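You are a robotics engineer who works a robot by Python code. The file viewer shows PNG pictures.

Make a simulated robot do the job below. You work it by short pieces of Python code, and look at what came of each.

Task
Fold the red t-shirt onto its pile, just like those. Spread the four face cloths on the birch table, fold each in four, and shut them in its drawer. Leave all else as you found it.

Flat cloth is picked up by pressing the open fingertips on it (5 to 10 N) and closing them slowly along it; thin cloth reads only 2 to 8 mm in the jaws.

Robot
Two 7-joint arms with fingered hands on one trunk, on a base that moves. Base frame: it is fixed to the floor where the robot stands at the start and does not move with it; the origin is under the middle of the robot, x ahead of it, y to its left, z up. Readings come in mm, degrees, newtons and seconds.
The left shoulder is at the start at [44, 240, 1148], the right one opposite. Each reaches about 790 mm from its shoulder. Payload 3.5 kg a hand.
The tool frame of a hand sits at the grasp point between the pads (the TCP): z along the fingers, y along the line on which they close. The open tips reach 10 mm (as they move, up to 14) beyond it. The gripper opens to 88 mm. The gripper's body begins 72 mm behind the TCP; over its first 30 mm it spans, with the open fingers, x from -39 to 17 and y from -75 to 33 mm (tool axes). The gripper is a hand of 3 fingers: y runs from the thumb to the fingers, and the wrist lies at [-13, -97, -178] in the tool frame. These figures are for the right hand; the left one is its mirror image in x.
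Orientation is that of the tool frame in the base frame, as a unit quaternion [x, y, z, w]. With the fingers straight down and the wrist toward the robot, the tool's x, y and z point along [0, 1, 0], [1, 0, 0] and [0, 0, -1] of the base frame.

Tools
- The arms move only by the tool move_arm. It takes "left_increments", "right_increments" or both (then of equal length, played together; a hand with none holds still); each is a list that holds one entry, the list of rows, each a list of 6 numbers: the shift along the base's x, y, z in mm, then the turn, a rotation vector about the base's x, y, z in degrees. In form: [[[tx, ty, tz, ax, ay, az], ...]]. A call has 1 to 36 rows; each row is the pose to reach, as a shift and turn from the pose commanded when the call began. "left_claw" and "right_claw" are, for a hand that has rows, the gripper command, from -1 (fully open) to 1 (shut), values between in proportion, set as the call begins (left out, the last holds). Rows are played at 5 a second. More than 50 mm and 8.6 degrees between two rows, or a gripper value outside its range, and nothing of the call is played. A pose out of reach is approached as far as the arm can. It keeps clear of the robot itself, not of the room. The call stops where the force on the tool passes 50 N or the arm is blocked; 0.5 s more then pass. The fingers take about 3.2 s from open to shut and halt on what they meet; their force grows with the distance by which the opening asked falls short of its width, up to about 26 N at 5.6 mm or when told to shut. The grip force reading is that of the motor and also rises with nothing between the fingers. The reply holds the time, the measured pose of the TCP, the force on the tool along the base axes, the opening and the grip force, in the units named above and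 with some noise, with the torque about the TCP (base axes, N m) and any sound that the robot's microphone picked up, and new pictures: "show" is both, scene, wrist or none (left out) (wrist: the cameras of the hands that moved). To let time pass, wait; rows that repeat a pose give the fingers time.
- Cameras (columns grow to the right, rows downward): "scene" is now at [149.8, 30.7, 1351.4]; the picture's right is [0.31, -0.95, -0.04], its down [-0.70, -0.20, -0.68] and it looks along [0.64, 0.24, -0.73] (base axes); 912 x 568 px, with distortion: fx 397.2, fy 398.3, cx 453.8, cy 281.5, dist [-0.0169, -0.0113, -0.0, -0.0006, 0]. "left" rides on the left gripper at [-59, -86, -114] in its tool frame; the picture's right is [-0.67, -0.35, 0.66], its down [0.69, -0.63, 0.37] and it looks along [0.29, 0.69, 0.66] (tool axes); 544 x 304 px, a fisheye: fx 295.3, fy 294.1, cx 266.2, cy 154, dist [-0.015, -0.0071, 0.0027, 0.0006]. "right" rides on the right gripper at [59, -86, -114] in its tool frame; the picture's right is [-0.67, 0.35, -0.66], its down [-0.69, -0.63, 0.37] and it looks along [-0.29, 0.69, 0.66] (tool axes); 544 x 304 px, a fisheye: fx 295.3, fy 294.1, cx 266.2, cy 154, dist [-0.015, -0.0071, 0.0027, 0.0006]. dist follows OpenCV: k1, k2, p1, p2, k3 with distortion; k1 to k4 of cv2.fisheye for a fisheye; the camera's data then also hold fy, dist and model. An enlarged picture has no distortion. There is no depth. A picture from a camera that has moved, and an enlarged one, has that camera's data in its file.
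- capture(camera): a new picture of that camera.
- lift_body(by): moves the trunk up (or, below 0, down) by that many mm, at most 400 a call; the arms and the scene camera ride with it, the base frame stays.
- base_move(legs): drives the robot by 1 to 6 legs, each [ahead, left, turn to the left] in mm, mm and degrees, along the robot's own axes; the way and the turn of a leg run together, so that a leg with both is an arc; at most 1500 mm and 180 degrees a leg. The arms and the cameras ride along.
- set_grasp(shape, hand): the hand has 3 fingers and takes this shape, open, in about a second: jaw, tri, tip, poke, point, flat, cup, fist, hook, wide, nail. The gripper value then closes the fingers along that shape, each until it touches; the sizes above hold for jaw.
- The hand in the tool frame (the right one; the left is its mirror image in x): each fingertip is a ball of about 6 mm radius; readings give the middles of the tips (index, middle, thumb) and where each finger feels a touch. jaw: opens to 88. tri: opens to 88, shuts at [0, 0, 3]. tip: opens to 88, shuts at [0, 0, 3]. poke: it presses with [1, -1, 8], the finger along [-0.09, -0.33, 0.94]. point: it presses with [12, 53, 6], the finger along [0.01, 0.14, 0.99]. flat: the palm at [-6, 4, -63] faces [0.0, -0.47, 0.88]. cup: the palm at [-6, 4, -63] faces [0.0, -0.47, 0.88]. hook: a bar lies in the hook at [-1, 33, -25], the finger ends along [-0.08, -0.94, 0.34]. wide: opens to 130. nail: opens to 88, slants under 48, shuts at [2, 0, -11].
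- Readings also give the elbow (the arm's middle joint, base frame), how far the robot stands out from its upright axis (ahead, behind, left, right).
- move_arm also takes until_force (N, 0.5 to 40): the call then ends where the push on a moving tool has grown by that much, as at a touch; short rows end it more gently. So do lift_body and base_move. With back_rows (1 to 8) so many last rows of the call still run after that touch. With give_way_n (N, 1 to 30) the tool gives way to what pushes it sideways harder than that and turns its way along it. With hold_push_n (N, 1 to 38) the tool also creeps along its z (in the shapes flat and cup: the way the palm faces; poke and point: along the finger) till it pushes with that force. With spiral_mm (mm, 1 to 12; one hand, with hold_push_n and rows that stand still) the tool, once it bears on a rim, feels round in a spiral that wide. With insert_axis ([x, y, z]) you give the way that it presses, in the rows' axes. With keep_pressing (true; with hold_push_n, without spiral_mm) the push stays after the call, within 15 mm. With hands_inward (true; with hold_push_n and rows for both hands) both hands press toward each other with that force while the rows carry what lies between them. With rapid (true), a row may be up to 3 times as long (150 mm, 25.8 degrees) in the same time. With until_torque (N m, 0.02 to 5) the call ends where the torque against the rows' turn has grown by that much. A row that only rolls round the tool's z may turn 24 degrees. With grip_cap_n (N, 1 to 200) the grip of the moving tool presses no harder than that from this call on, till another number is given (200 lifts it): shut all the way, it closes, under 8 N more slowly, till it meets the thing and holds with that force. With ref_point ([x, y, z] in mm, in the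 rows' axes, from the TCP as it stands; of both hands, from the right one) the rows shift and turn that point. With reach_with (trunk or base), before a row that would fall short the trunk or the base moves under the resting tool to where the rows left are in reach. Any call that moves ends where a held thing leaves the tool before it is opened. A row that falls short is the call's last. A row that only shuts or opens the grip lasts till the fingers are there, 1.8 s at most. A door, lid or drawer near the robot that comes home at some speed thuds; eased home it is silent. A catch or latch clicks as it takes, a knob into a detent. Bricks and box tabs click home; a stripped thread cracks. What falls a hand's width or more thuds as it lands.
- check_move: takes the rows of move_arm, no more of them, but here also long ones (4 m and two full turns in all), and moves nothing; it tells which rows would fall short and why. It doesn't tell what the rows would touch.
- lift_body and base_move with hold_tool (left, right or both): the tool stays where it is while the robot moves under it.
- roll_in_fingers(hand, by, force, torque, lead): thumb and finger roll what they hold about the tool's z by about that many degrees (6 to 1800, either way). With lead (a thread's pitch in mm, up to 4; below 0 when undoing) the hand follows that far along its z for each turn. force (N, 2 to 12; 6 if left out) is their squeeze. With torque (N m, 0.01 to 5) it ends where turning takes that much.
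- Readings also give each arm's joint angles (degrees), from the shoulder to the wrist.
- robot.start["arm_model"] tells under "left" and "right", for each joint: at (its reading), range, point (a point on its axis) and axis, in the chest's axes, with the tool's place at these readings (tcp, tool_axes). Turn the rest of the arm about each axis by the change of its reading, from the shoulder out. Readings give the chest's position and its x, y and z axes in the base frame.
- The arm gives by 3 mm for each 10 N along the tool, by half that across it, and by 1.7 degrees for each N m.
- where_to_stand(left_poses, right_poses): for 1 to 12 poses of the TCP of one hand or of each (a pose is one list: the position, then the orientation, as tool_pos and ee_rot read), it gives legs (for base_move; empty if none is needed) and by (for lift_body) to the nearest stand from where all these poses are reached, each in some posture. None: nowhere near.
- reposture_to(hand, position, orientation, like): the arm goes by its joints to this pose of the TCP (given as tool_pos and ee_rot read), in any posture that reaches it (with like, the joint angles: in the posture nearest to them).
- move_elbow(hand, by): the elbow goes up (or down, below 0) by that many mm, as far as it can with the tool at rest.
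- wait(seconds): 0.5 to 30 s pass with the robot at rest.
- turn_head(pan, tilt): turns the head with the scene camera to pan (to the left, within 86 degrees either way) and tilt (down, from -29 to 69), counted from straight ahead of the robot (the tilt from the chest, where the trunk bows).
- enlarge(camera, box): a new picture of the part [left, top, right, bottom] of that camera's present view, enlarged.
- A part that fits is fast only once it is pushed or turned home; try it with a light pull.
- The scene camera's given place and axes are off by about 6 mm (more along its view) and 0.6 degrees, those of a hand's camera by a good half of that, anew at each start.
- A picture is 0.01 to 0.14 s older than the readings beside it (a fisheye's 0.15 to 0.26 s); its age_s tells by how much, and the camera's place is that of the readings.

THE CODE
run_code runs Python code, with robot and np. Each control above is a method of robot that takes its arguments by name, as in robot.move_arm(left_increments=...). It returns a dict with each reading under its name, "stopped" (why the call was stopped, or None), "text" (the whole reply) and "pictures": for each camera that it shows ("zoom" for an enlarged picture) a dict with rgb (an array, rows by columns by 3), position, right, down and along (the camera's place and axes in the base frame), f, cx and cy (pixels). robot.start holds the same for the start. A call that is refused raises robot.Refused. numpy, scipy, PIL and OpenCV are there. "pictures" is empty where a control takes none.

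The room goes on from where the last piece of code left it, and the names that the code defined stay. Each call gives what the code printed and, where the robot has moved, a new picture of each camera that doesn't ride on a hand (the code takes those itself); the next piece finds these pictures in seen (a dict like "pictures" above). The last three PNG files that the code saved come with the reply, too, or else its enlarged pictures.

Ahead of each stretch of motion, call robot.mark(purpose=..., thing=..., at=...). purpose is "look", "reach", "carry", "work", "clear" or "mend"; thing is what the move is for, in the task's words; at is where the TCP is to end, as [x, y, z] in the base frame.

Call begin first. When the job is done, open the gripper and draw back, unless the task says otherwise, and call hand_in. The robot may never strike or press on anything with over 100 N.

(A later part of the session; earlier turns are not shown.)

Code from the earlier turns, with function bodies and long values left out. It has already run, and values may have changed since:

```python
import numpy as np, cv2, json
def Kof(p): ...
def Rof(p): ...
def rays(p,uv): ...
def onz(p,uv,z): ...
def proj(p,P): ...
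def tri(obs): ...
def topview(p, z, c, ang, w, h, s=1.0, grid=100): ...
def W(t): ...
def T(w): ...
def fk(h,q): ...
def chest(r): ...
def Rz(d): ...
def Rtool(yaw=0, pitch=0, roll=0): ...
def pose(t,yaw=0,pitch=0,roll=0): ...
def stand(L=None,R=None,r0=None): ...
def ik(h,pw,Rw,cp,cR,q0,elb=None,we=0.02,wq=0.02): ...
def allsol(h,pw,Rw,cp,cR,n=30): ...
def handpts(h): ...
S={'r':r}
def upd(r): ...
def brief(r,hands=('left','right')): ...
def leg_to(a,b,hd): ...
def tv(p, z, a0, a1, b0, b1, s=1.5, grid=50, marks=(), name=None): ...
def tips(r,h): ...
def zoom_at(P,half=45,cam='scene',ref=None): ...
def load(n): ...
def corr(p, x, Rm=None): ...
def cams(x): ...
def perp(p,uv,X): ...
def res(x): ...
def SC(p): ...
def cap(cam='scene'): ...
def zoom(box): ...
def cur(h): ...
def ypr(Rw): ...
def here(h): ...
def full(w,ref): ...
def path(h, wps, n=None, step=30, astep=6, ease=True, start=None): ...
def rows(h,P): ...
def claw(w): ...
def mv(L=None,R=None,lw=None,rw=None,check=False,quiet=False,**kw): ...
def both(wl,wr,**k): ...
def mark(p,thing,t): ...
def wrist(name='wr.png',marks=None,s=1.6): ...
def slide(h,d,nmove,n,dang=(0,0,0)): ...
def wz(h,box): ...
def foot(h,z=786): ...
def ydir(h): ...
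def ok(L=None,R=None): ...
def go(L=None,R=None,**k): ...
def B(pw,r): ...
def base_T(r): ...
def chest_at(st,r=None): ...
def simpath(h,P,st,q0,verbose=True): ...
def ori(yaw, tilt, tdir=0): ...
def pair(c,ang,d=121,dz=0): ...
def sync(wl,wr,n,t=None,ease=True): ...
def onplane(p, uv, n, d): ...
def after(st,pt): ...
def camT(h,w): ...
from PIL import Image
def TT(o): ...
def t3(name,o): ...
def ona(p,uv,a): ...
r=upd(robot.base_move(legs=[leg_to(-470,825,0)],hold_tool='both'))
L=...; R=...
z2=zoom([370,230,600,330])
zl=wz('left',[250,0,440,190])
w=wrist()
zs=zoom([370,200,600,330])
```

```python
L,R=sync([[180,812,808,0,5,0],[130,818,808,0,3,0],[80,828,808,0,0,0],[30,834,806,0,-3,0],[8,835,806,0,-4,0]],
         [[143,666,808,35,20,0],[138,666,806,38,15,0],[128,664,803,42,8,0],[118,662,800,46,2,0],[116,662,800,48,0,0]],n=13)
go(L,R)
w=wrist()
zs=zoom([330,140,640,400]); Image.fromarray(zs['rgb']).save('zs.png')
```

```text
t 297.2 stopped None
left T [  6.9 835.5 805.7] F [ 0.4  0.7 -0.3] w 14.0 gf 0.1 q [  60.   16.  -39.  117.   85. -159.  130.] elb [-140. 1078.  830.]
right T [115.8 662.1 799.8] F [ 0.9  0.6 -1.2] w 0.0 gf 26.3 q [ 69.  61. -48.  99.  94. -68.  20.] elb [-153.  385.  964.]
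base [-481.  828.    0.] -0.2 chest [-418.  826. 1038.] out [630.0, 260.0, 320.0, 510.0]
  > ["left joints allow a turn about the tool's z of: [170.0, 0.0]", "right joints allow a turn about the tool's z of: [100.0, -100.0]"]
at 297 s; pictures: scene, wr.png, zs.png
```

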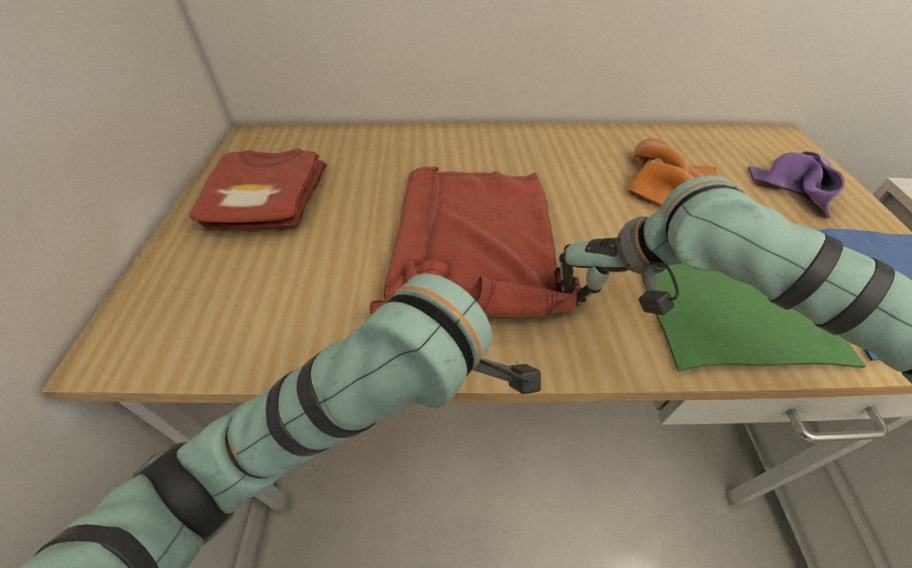

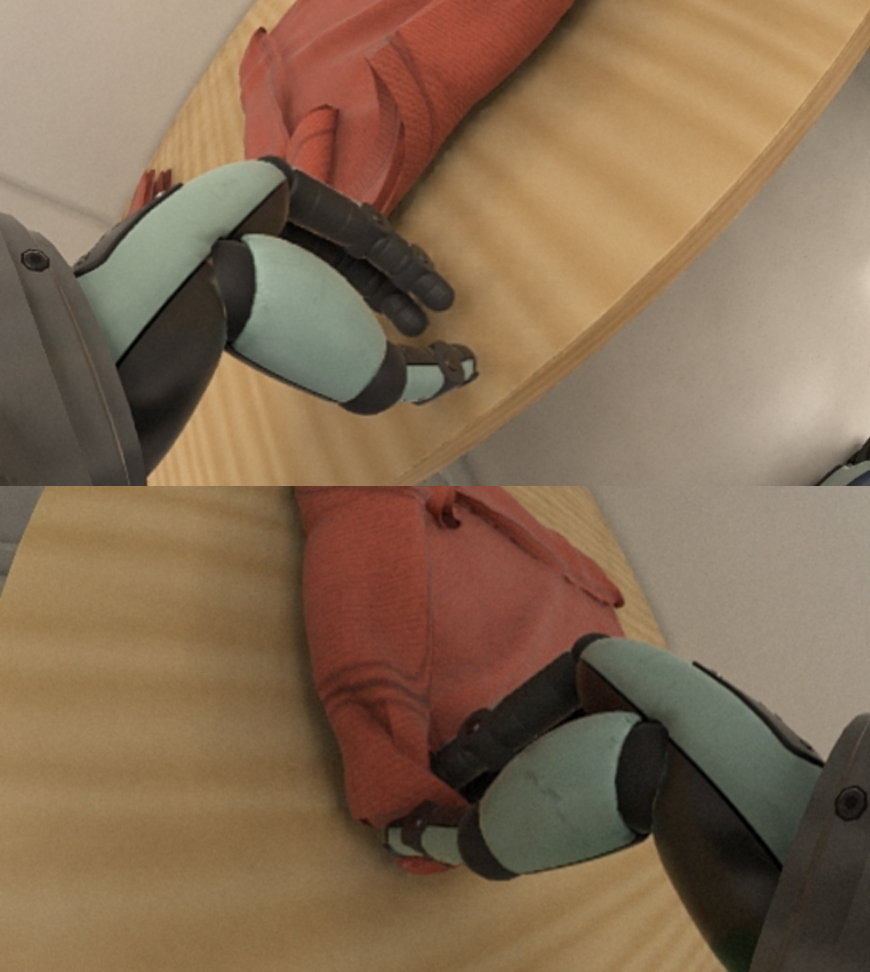

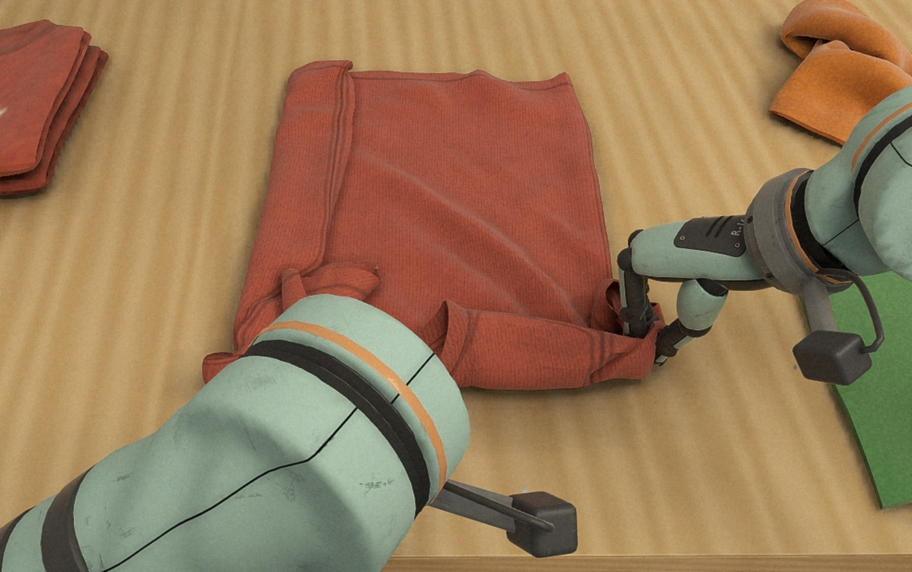

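```python
mark('clear','red t-shirt',[130,650,870])
mv(R=slide('right',[0,0,3],2,4),rw=30)
L,R=both([[30,880,870,-5,3,0],[110,985,890,-20,5,0]],[[118,660,850,45,2,0],[135,640,890,35,5,0]],n=7)
go(L,R,lw=20)
zs=zoom([350,150,620,360]); Image.fromarray(zs['rgb']).save('zs.png')
tv(zs,790,0,500,600,1020,s=1.9,name='tv.png')
w=wrist()
```

```text
t 298.5 stopped None
right T [116.  662.  802.9] F [ 0.7  0.8 -1.8] w 32.0 gf 0.1 q [ 69.  61. -48. 100.  95. -68.  20.] elb [-153.  385.  966.]
base [-481.  828.    0.] -0.2 chest [-418.  826. 1038.] out [640.0, 260.0, 320.0, 510.0]
  > ["right joints allow a turn about the tool's z of: [100.0, -100.0]"]
t 301.1 stopped None
left T [109.9 985.3 890.1] F [-0.2 -0.3 -0.1] w 19.6 gf 0.0 q [  59.   41.  -15.  113.   81. -116.   65.] elb [-143. 1206.  883.]
right T [134.9 640.4 889.9] F [-0.7 -0.7 -1.2] w 31.5 gf 0.0 q [ 75.  68. -45. 103.  95. -71.  36.] elb [-158.  370. 1009.]
base [-481.  828.    0.] -0.2 chest [-418.  826. 1038.] out [660.0, 260.0, 450.0, 530.0]
  > ["left joints allow a turn about the tool's z of: [120.0, -60.0]", "right joints allow a turn about the tool's z of: [100.0, -100.0]"]
at 301 s; pictures: scene, zs.png, tv.png, wr.png
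```

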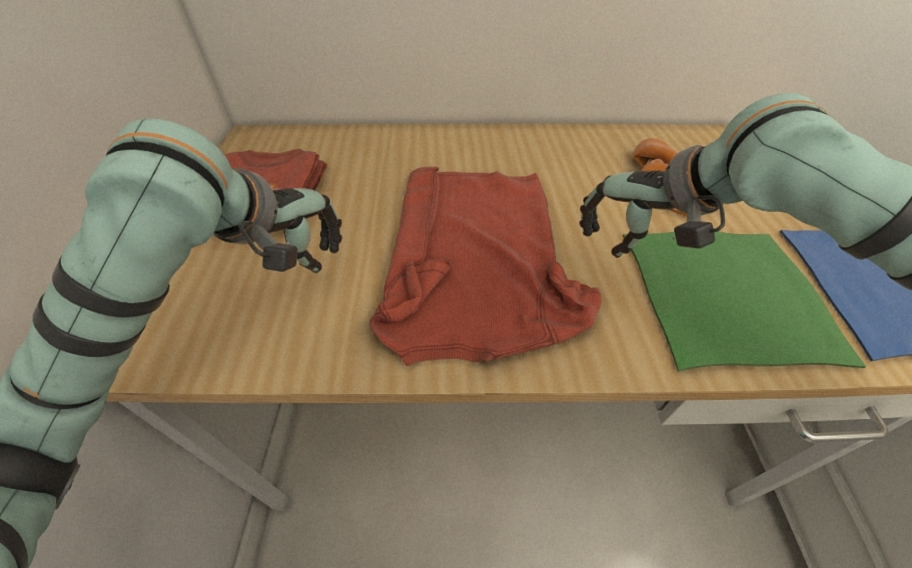

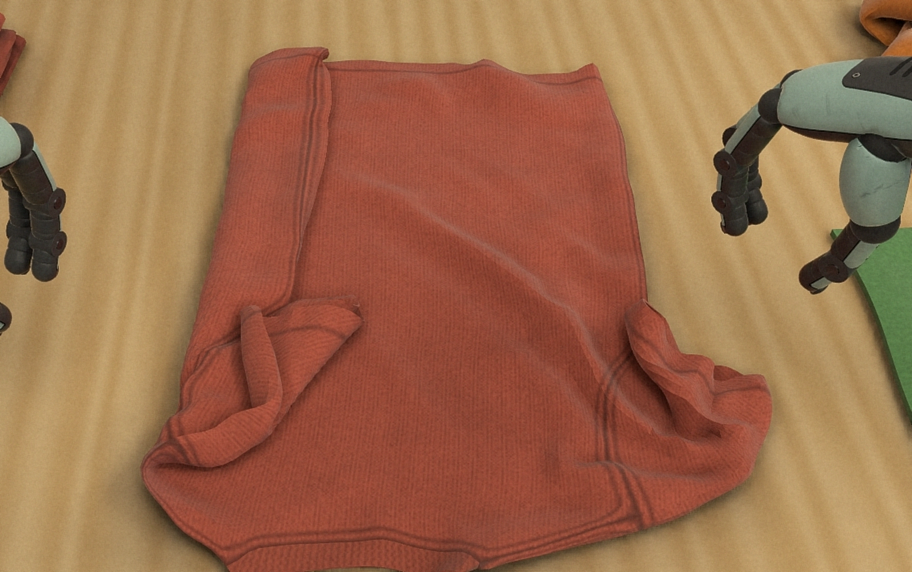

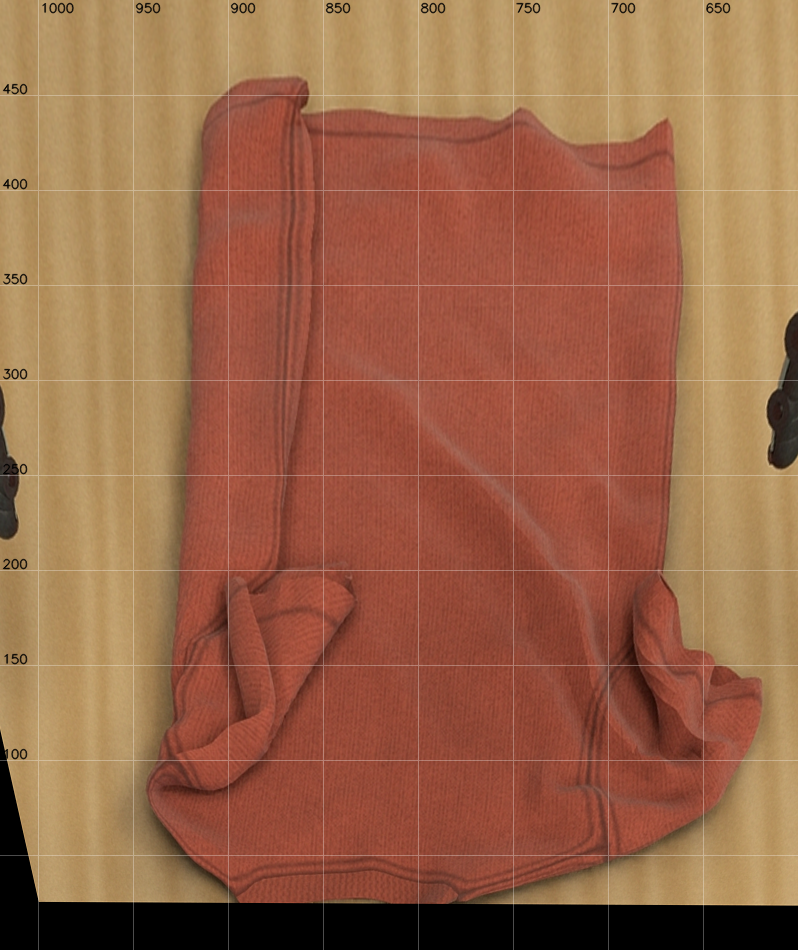

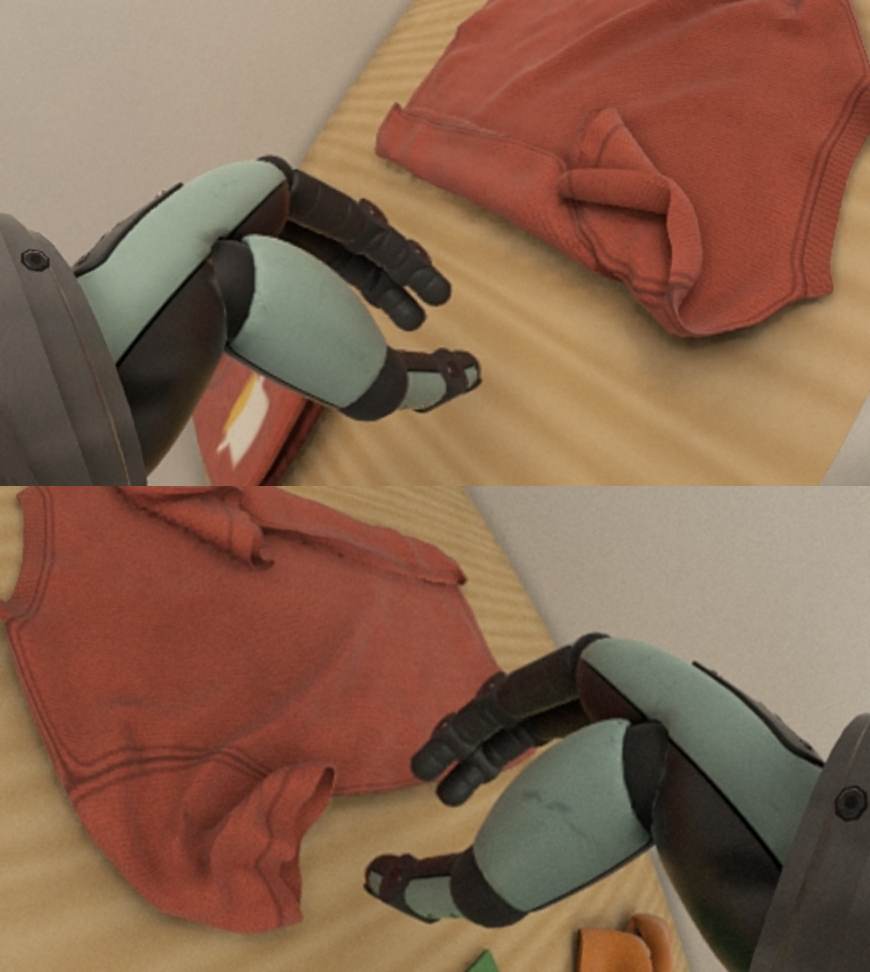

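```python
zl=wz('left',[320,50,480,220]); Image.fromarray(zl['rgb']).save('zl.png')
zr=wz('right',[60,140,230,290]); Image.fromarray(zr['rgb']).save('zr.png')
z2=zoom([360,240,610,375]); Image.fromarray(z2['rgb']).save('z2.png')
```

```text
at 301 s; pictures: zl.png, zr.png, z2.png
```

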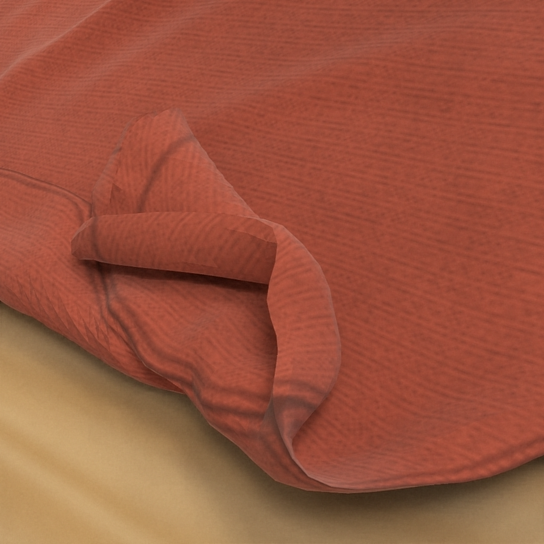

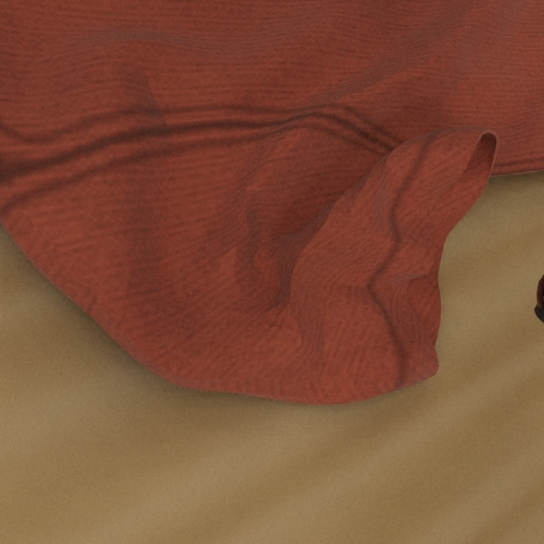

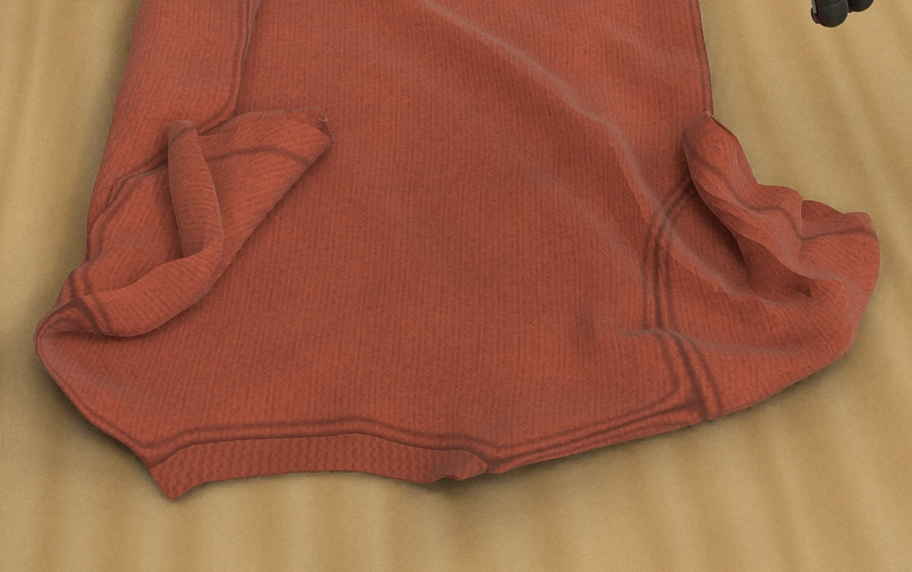

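```python
t3('L sleeve corner',[(z2,(328,125)),(zl,(178,110))])
t3('L sleeve mouth2',[(z2,(245,115)),(zl,(120,150))])
t3('L ridge end',[(z2,(180,121)),(zl,(72,245))])
t3('L sleeve bend',[(z2,(222,250)),(zl,(277,228))])
t3('L shoulder',[(z2,(38,335)),(zl,(305,478))])
t3('R sleeve up',[(z2,(868,215)),(zr,(438,372))])
t3('R sleeve low',[(z2,(710,113)),(zr,(492,133))])
t3('R armhole top',[(z2,(718,417)),(zr,(0,215))])
print('hem corner',T(onz(zs,(595,66),787)).round(),T(onz(zs,(595,66),795)).round(), 'tips',T(onz(z2,(172,498),788)).round(),T(onz(z2,(462,481),788)).round())
st=(-268,705,10)
q=S['r']['left_joint angles']
simpath('left',[list(after(st,here('left')[:3]))+[-10,5,0],[185,850,797,10,0,0],[140,775,800,-30,0,0],[132,632,792,-75,0,0],[135,760,900,-75,10,0],[135,890,805,-70,25,0]],st,q)
q=S['r']['right_joint angles']
simpath('right',[list(after(st,here('right')[:3]))+[45,5,0],[420,680,792,70,0,0],[422,745,850,70,0,0],[422,803,800,70,-8,0]],st,q);
```

```text
L sleeve corner [179. 834. 800.] [2.4 2.4]
L sleeve mouth2 [169. 866. 822.] [0.7 0.7]
L ridge end [187. 895. 799.] [0.1 0.1]
L sleeve bend [116. 874. 802.] [0.9 0.9]
L shoulder [ 73. 937. 806.] [0.2 0.2]
R sleeve up [147. 616. 783.] [0.8 0.8]
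R sleeve low [173. 682. 817.] [0.4 0.4]
R armhole top [ 51. 694. 784.] [0. 0.]
hem corner [[438. 666. 787.]] [[426. 669. 795.]] tips [[ 18. 887. 788.]] [[ 24. 788. 788.]]
left [285. 964. 890. -10.   5.   0.] err 0.0 0.0 q [  59.   40.  -15.  113.   81. -115.   64.] elb [  -2. 1135.  882.] wrist [ 177.  996. 1059.]
left [185 850 797  10   0   0] err 0.1 0.0 q [  40.    4.  -24.  128.   56. -154.   96.] elb [-62. 964. 760.] wrist [ 87. 846. 975.]
left [140 775 800 -30   0   0] err 0.0 0.0 q [  41.    7.  -30.  132.   70. -140.   69.] elb [-60. 978. 761.] wrist [ 62. 834. 978.]
left [132 632 792 -75   0   0] err 0.0 0.0 q [  51.   -6.  -35.  108.   77. -123.   27.] elb [-23. 901. 789.] wrist [119. 729. 970.]
left [135 760 900 -75  10   0] err 0.0 0.0 q [  58.   18.  -19.  126.  110. -123.   37.] elb [  18. 1031.  830.] wrist [ 115.  885. 1058.]
left [135 890 805 -70  25   0] err 0.0 0.0 q [  27.   11.   10.  125.  116. -125.   -0.] elb [-129. 1021.  742.] wrist [  91. 1048.  925.]
right [371. 629. 890.  45.   5.   0.] err 0.0 0.0 q [ 75.  67. -45. 103.  94. -71.  37.] elb [ 135.  312. 1006.] wrist [ 301.  541. 1059.]
right [420 680 792  70   0   0] err 0.1 0.0 q [ 76.  44. -44.  68. 106. -76.  -9.] elb [170. 412. 946.] wrist [399. 585. 970.]
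right [422 745 850  70   0   0] err 0.0 0.0 q [ 86.  37. -46.  63. 106. -80.  -2.] elb [189. 461. 981.] wrist [ 401.  650. 1028.]
right [422 803 800  70  -8   0] err 0.1 0.0 q [ 93.  21. -51.  40. 102. -80.  -6.] elb [185. 552. 985.] wrist [409. 732. 990.]
at 301 s; pictures: none, as the robot has not moved
```

```python
st=(-305,625,28)
q=S['r']['left_joint angles']
o=simpath('left',[[183,848,797,10,0,0],[140,778,800,-25,0,0],[140,760,860,-35,0,0]],(-481,828,0),q)
print(after(st,[140,760,860]))
simpath('left',[list(after(st,[140,760,860]))+[-7,0,0],[135,632,792,-60,0,0],[135,760,900,-60,10,0],[135,890,805,-55,20,0]],st,o[-1][0])
q=S['r']['right_joint angles']
simpath('right',[list(after(st,[135,560,890]))+[63,5,0],[420,680,792,75,0,0],[422,745,850,75,0,0],[422,803,800,75,-8,0]],st,q);
mark('reach','red t-shirt left sleeve',[180,847,797])
L,R=both([[150,900,875,-3,3,0],[178,847,835,10,0,0]],[[135,590,895,35,5,0],[135,560,895,35,5,0]],n=7)
go(L,R,lw=50)
zl=wz('left',[170,70,400,304]); Image.fromarray(zl['rgb']).save('zl.png')
```

```text
left [183 848 797  10   0   0] err 0.0 0.0 q [  74.   15.  -34.   76.   50. -112.   93.] elb [ -96. 1049.  889.] wrist [ 85. 844. 975.]
left [140 778 800 -25   0   0] err 0.0 0.0 q [ 73.  15. -38.  82.  59. -98.  62.] elb [ -99. 1053.  885.] wrist [ 58. 830. 978.]
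left [140 760 860 -35   0   0] err 0.0 0.0 q [  80.   15.  -34.   80.   69. -101.   53.] elb [ -82. 1041.  919.] wrist [  68.  826. 1038.]
[274. 858. 860.]
left [274. 858. 860.  -7.   0.   0.] err 0.0 0.0 q [  80.   15.  -34.   80.   69. -101.   54.] elb [ -53. 1002.  919.] wrist [ 179.  882. 1038.]
left [135 632 792 -60   0   0] err 0.0 0.0 q [ 71.   2. -50.  94.  79. -95.  26.] elb [-67. 930. 859.] wrist [ 98. 722. 970.]
left [135 760 900 -60  10   0] err 0.0 0.0 q [ 72.  21. -32. 108. 101. -99.  22.] elb [ -88. 1033.  888.] wrist [  83.  876. 1058.]
left [135 890 805 -55  20   0] err 0.0 0.0 q [ 47.  25. -15. 104. 102. -93. -10.] elb [-195. 1049.  805.] wrist [  58. 1022.  939.]
right [364. 680. 890.  63.   5.   0.] err 0.0 0.0 q [ 68.  75. -39.  99. 103. -67.  21.] elb [ 181.  330. 1014.] wrist [ 324.  574. 1059.]
right [420 680 792  75   0   0] err 0.1 0.0 q [ 67.  59. -39.  71. 110. -73. -11.] elb [195. 390. 958.] wrist [407. 583. 970.]
right [422 745 850  75   0   0] err 0.0 0.0 q [ 79.  53. -43.  65. 110. -78.  -3.] elb [211. 444. 986.] wrist [ 409.  648. 1028.]
right [422 803 800  75  -8   0] err 0.1 0.0 q [ 87.  38. -49.  44. 105. -80.  -6.] elb [205. 535. 984.] wrist [416. 731. 990.]
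t 304.0 stopped None
left T [178.5 847.4 835.6] F [-0.6  0.3 -0.6] w 47.7 gf 0.1 q [  77.   16.  -34.   79.   58. -121.   98.] elb [ -88. 1053.  908.]
right T [134.9 560.6 895.2] F [-0.8  1.4 -1.9] w 31.5 gf 0.1 q [ 69.  76. -39. 100. 104. -68.  22.] elb [-196.  339. 1020.]
base [-481.  828.    0.] -0.2 chest [-418.  825. 1038.] out [710.0, 260.0, 310.0, 560.0]
  > ["left joints allow a turn about the tool's z of: [110.0, -60.0]", "right joints allow a turn about the tool's z of: [110.0, -90.0]"]
at 304 s; pictures: scene, zl.png
```

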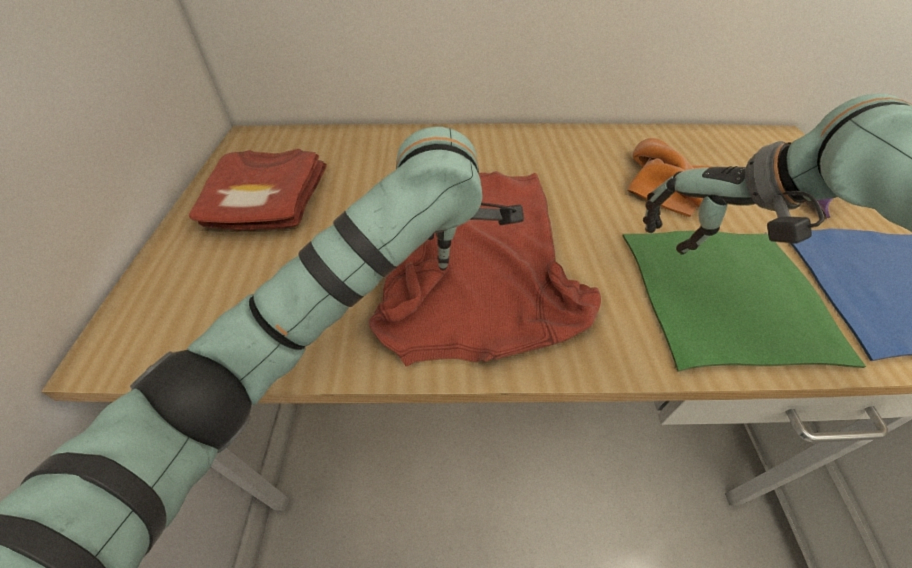

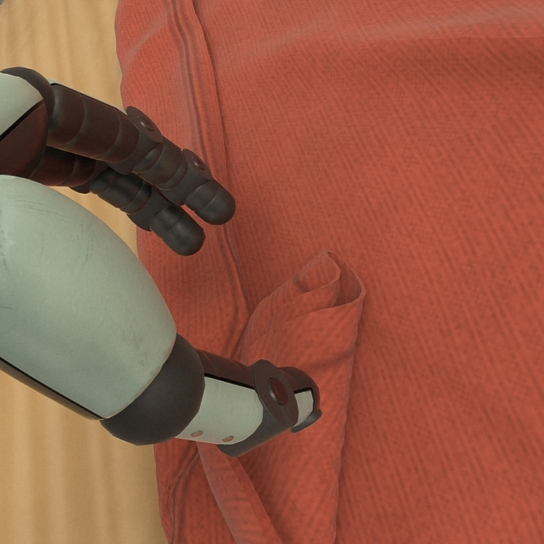

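```python
t3('corner a',[(z2,(332,140)),(zl,(364,295))])
t3('corner b',[(z2,(322,111)),(zl,(330,251))])
t3('mouth left',[(z2,(243,114)),(zl,(262,303))])
t3('hem line at edge',[(z2,(310,166)),(zl,(352,345))])
im=zl['rgb'].copy()
for z,c in ((789,(0,255,255)),(802,(255,255,0))):
    for u in proj(zl,W(foot('left',z))): cv2.circle(im,(int(u[0]),int(u[1])),5,c,-1)
Image.fromarray(im).save('zl.png'); print(foot('left').round())
```

```text
corner a [182. 832. 792.] [0.1 0.1]
corner b [202. 837. 790.] [1. 1.]
mouth left [202. 870. 788.] [0.2 0.2]
hem line at edge [171. 842. 790.] [1.2 1.2]
[[209. 848. 786.]
 [208. 862. 786.]
 [148. 842. 786.]]
at 304 s; pictures: zl.png
```

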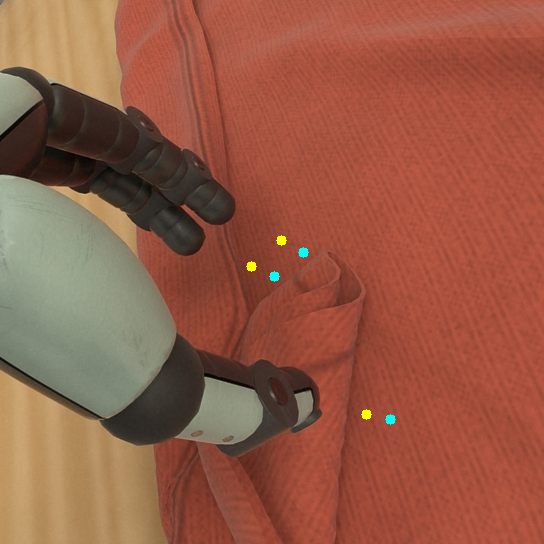

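```python
go(L=path('left',[[182,843,812,28,0,0],[183,843,795,30,0,0]],n=5))
mark('mend','red t-shirt left sleeve',[140,778,800])
go(L=slide('left',[0,0,0],1,2),lw=0)
go(L=path('left',[[178,838,822,22,0,0]],n=3))
zl=wz('left',[170,70,400,304]); Image.fromarray(zl['rgb']).save('zl.png')
z2=zoom([360,220,560,375]); Image.fromarray(z2['rgb']).save('z2.png')
zr=wz('right',[30,0,300,180]); Image.fromarray(zr['rgb']).save('zr.png')
```

```text
t 305.5 stopped None
left T [183.4 842.4 794.2] F [1.2 0.  0.2] w 47.7 gf 0.2 q [  78.    8.  -34.   67.   50. -126.  117.] elb [ -95. 1014.  901.]
base [-481.  828.    0.] -0.2 chest [-418.  825. 1038.] out [710.0, 260.0, 300.0, 560.0]
  > ["left joints allow a turn about the tool's z of: [130.0, -40.0]"]
t 308.5 stopped None
left T [183.1 842.6 794.7] F [ 1.  -0.7  0.6] w 0.0 gf 26.1 q [  78.    8.  -34.   68.   50. -126.  117.] elb [ -95. 1014.  900.]
base [-481.  828.    0.] -0.2 chest [-418.  825. 1038.] out [700.0, 260.0, 300.0, 560.0]
  > ["left joints allow a turn about the tool's z of: [130.0, -40.0]"]
t 309.5 stopped None
left T [178.3 838.  822.1] F [-0.1  0.1 -1.2] w 0.0 gf 25.6 q [  78.   10.  -33.   74.   53. -127.  110.] elb [ -92. 1024.  903.]
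base [-481.  828.    0.] -0.2 chest [-418.  825. 1038.] out [690.0, 260.0, 300.0, 560.0]
  > ["left joints allow a turn about the tool's z of: [120.0, -50.0]"]
at 310 s; pictures: scene, zl.png, z2.png, zr.png
```

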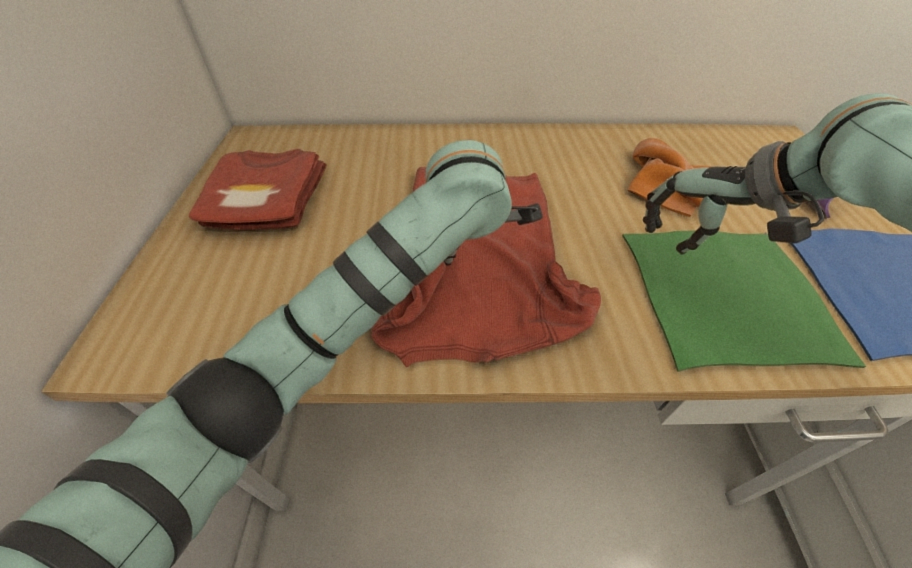

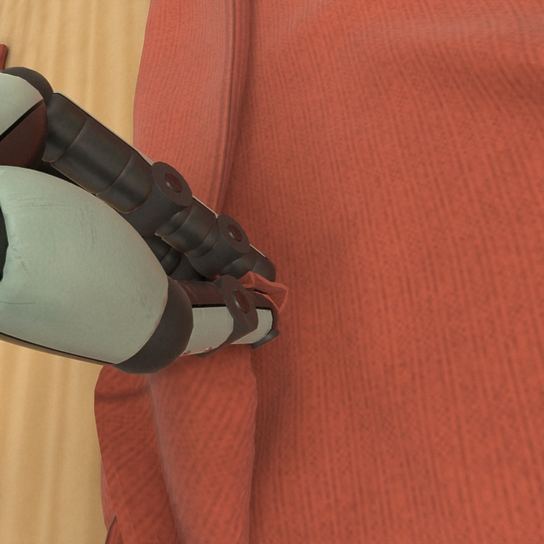

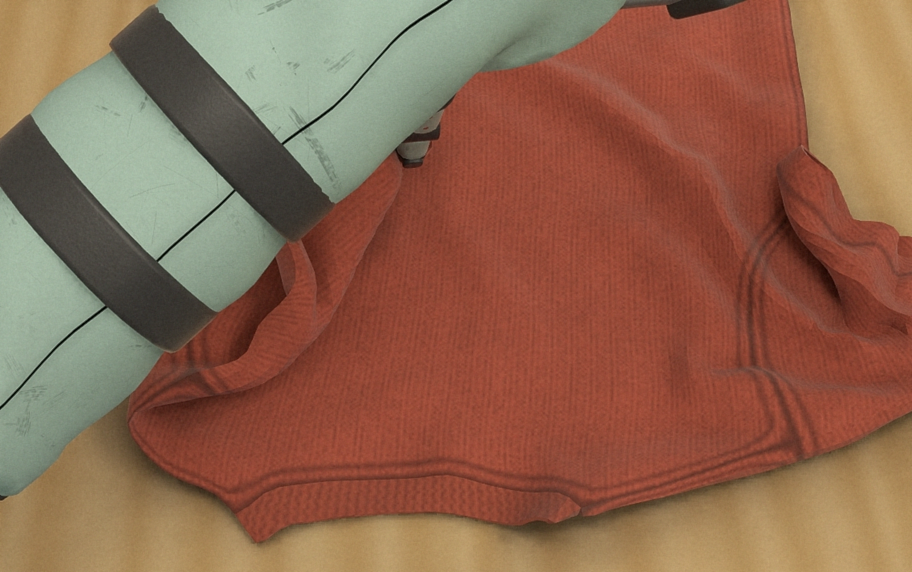

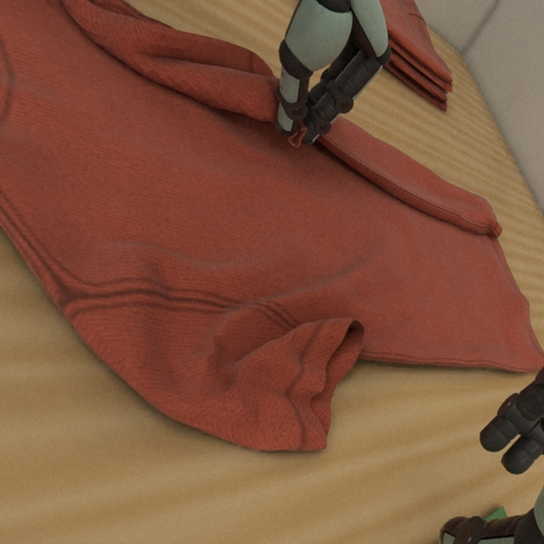

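```python
go(L=path('left',[[160,808,822,0,0,0],[136,780,806,-25,0,0]],n=7))
z2=zoom([360,220,600,375]); Image.fromarray(z2['rgb']).save('z2.png')
zr=wz('right',[0,0,280,180]); Image.fromarray(zr['rgb']).save('zr.png')
zl=cap('left'); Image.fromarray(zl['rgb']).save('zl.png')
```

```text
t 311.6 stopped None
left T [135.9 779.6 806.2] F [-0.8 -0.3 -0.5] w 0.0 gf 25.9 q [  74.   17.  -40.   85.   61. -100.   65.] elb [ -95. 1063.  891.]
base [-481.  828.    0.] -0.2 chest [-418.  825. 1037.] out [660.0, 260.0, 310.0, 560.0]
  > ["left joints allow a turn about the tool's z of: [90.0, -80.0]"]
at 312 s; pictures: scene, z2.png, zr.png, zl.png
```

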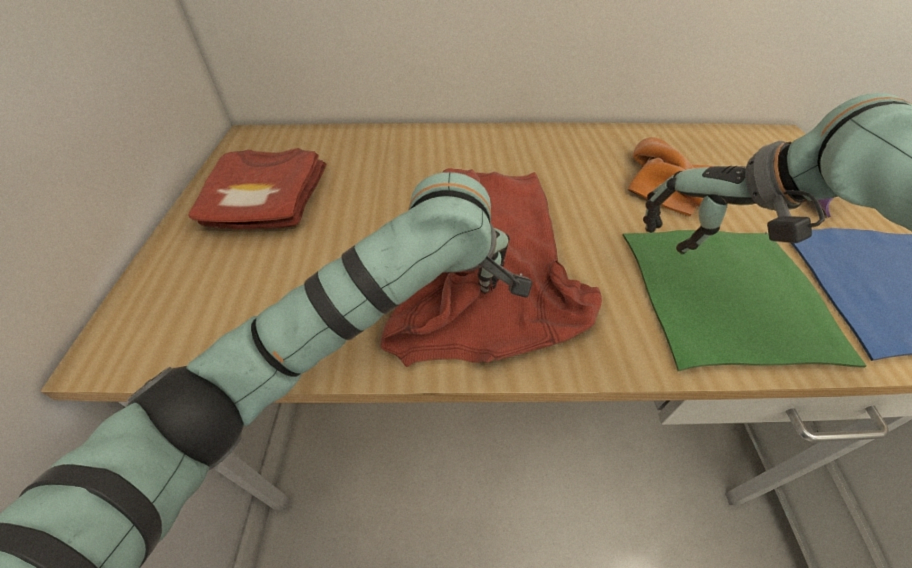

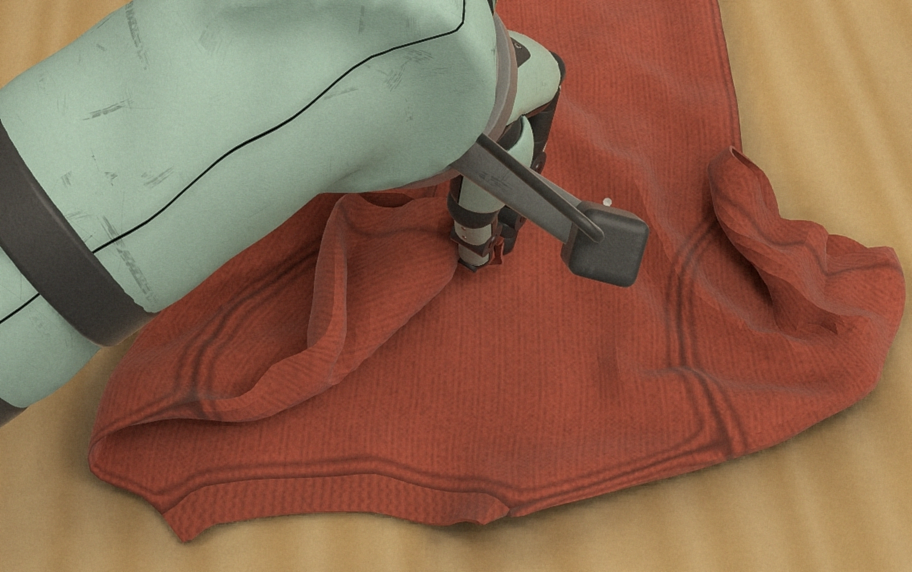

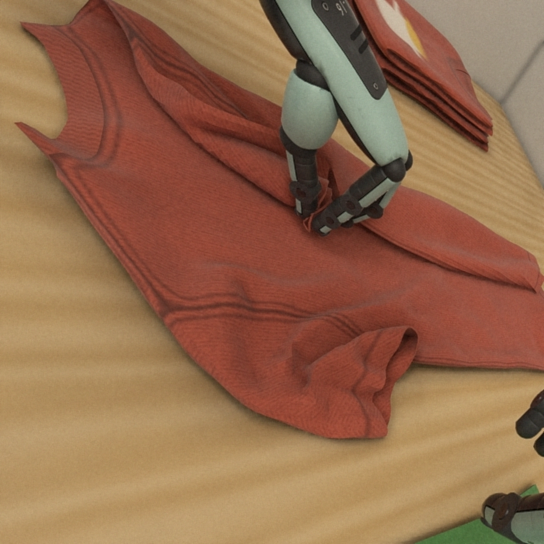

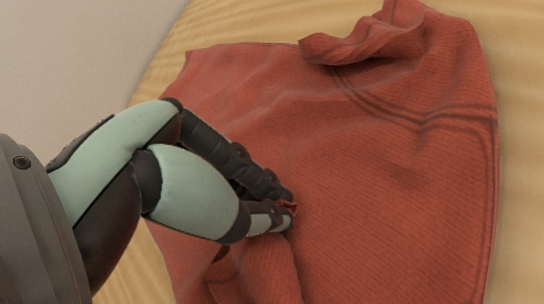

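```python
mark('clear','red t-shirt left sleeve',[140,700,870])
mv(L=slide('left',[0,0,-2],2,4),lw=26)
go(L=path('left',[[138,775,845,-30,0,0],[140,690,870,-55,0,0]],n=6))
z2=zoom([360,220,600,375]); Image.fromarray(z2['rgb']).save('z2.png')
zr=wz('right',[0,0,280,180]); Image.fromarray(zr['rgb']).save('zr.png')
```

```text
t 313.1 stopped None
left T [135.7 780.  804.1] F [ 0.9 -1.5  0.5] w 26.8 gf 0.1 q [ 74.  17. -40.  85.  61. -99.  65.] elb [ -95. 1063.  890.]
base [-481.  828.    0.] -0.2 chest [-418.  825. 1037.] out [670.0, 260.0, 310.0, 560.0]
  > ["left joints allow a turn about the tool's z of: [90.0, -80.0]"]
t 314.8 stopped None
left T [140.1 689.7 869.6] F [ 0.6  0.4 -1. ] w 27.0 gf 0.1 q [ 90.   8. -35.  63.  77. -91.  28.] elb [-77. 991. 957.]
base [-481.  828.    0.] -0.2 chest [-418.  825. 1037.] out [660.0, 260.0, 310.0, 560.0]
  > ["left joints allow a turn about the tool's z of: [40.0, -80.0]"]
at 315 s; pictures: scene, z2.png, zr.png
```

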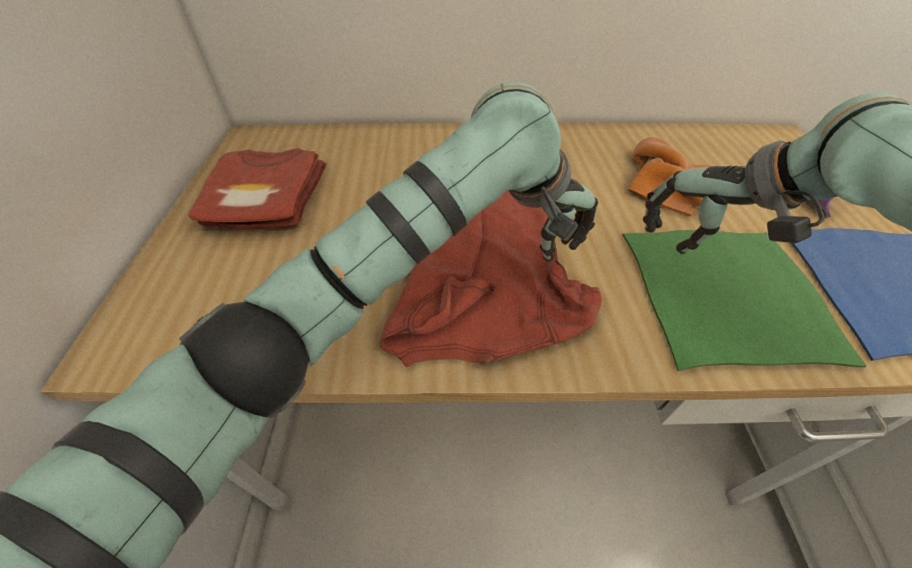

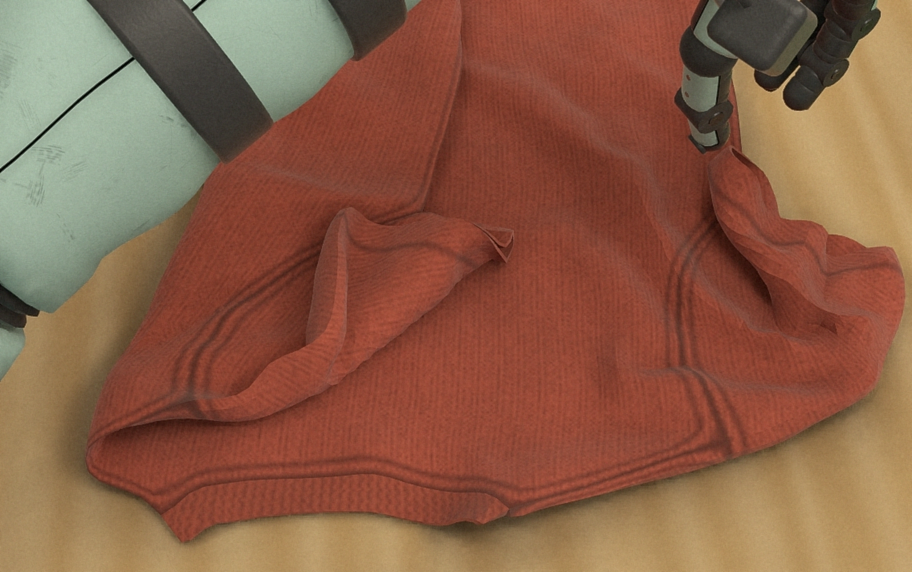

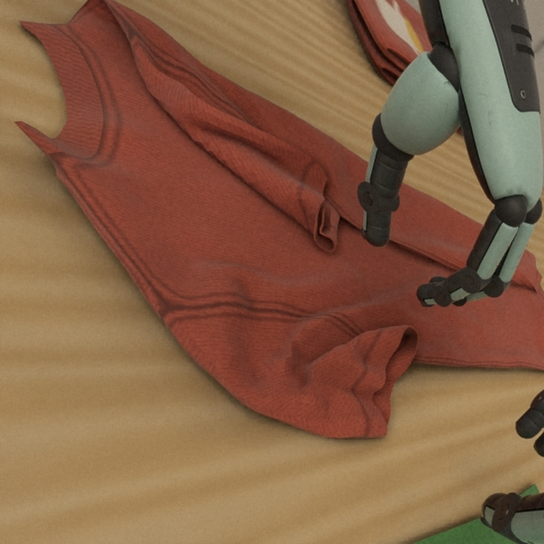

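```python
zs=zoom([350,150,620,375])
tv(zs,790,0,500,600,1020,s=1.9,name='tv.png')
zr=wz('right',[60,0,330,150]); Image.fromarray(zr['rgb']).save('zr.png')
tv(zr,792,0,500,600,1020,s=1.9,name='tv2.png');
```

```text
at 315 s; pictures: tv.png, zr.png, tv2.png
```

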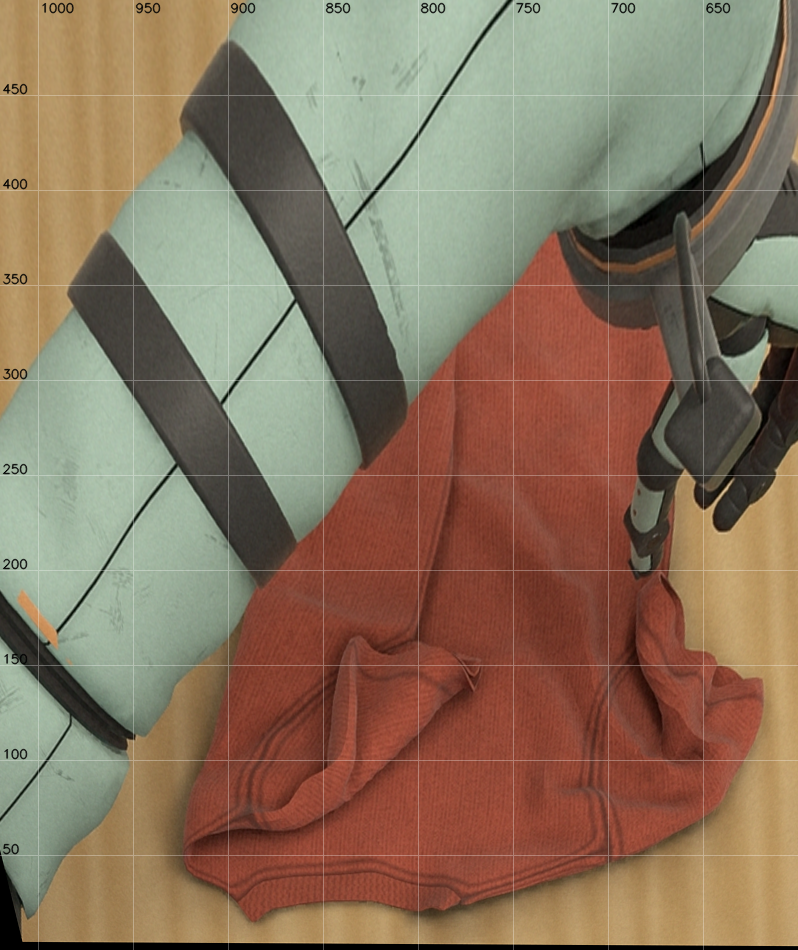

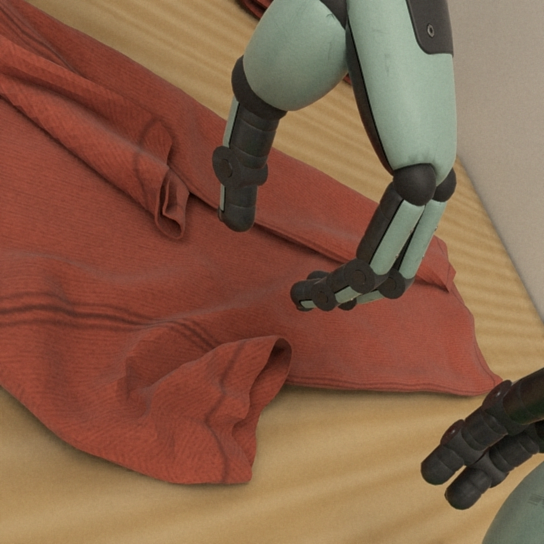

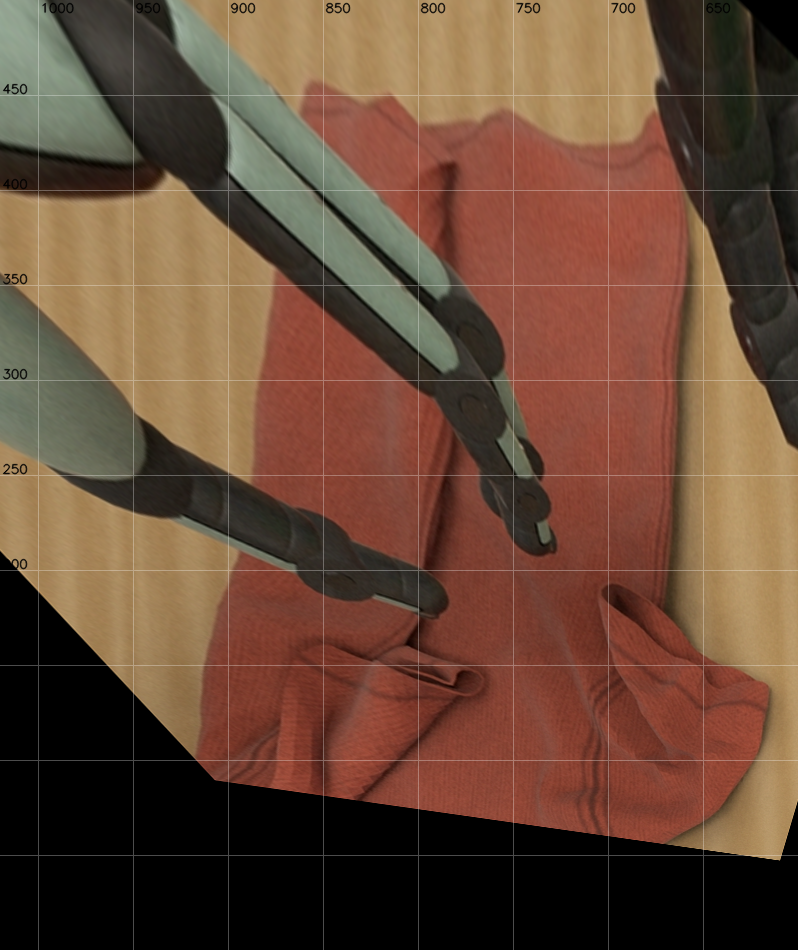

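```python
st=(-305,640,28)
print(after(st,here('left')[:3]),after(st,here('right')[:3]))
mark('reach','red t-shirt left flap',[160,835,805])
r=upd(robot.base_move(legs=[leg_to(*st)])); brief(r)
P=path('left',[[230,850,885,-35,0,0],[160,842,862,-60,0,0]])
simpath('left',P[-1:],st,S['r']['left_joint angles'])
```

```text
[307. 811. 870.] [364. 695. 895.]
t 317.2 stopped None
left T [309.6 802.6 869.9] F [-0.2  0.3 -0.5] w 27.0 gf 0.1 q [ 90.   8. -35.  63.  77. -91.  28.] elb [-23. 968. 957.]
right T [365.3 686.3 894.7] F [-0.2 -0.4 -0.7] w 31.5 gf 0.2 q [ 69.  76. -39. 100. 104. -68.  22.] elb [ 177.  335. 1020.]
base [-303.  632.    0.] 28.0 chest [-247.  661. 1037.] out [660.0, 260.0, 310.0, 560.0]
left [160. 842. 862. -60.   0.   0.] err 0.0 0.0 q [  74.   26.  -35.   98.  107. -103.   14.] elb [ -90. 1071.  906.] wrist [ 123.  932. 1040.]
at 317 s; pictures: scene
```

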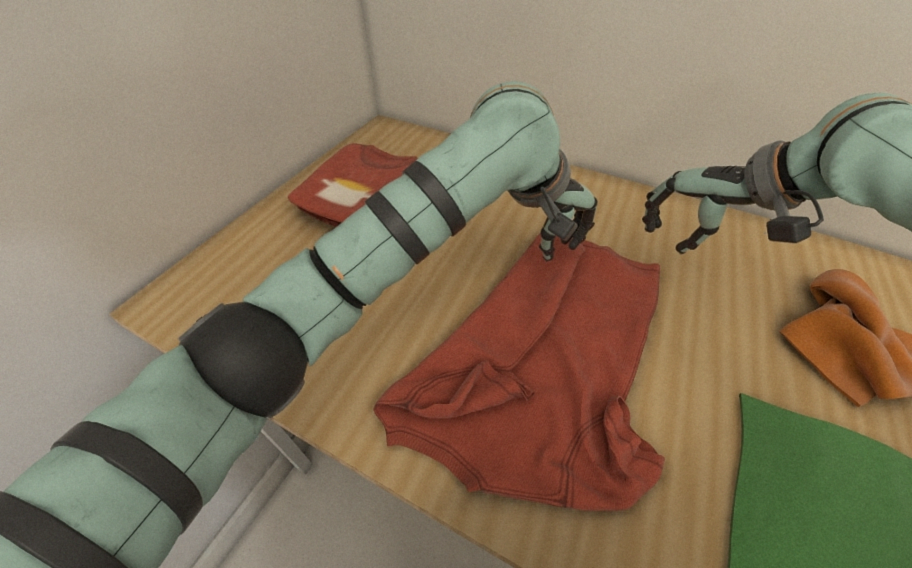

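```python
zsA=zoom([400,330,560,440]); Image.fromarray(zsA['rgb']).save('zsA.png')
zrA=wz('right',[100,20,330,200])
L,R=both([[235,825,875,-42,0,0],[152,836,850,-65,0,0]],[[385,750,870,70,2,0],[400,790,835,75,0,0]],n=7)
go(L,R,lw=34,rw=32)
zl=wz('left',[150,50,420,304]); Image.fromarray(zl['rgb']).save('zl.png')
zr=wz('right',[130,50,400,304]); Image.fromarray(zr['rgb']).save('zr.png')
zsB=zoom([510,200,680,310])
```

```text
t 319.2 stopped None
left T [151.5 836.3 849.9] F [ 0.5 -0.  -0.4] w 33.8 gf 0.1 q [  73.   28.  -36.   99.  109. -103.    9.] elb [ -98. 1070.  903.]
right T [399.8 789.8 834.9] F [ 0.1  0.4 -1.1] w 32.9 gf 0.1 q [ 80.  51. -46.  70. 105. -75.   3.] elb [208. 466. 981.]
base [-303.  632.    0.] 28.0 chest [-247.  662. 1037.] out [740.0, 260.0, 360.0, 460.0]
  > ["left joints allow a turn about the tool's z of: [70.0, -140.0]", "right joints allow a turn about the tool's z of: [140.0, -40.0]"]
at 319 s; pictures: scene, zsA.png, zl.png, zr.png
```

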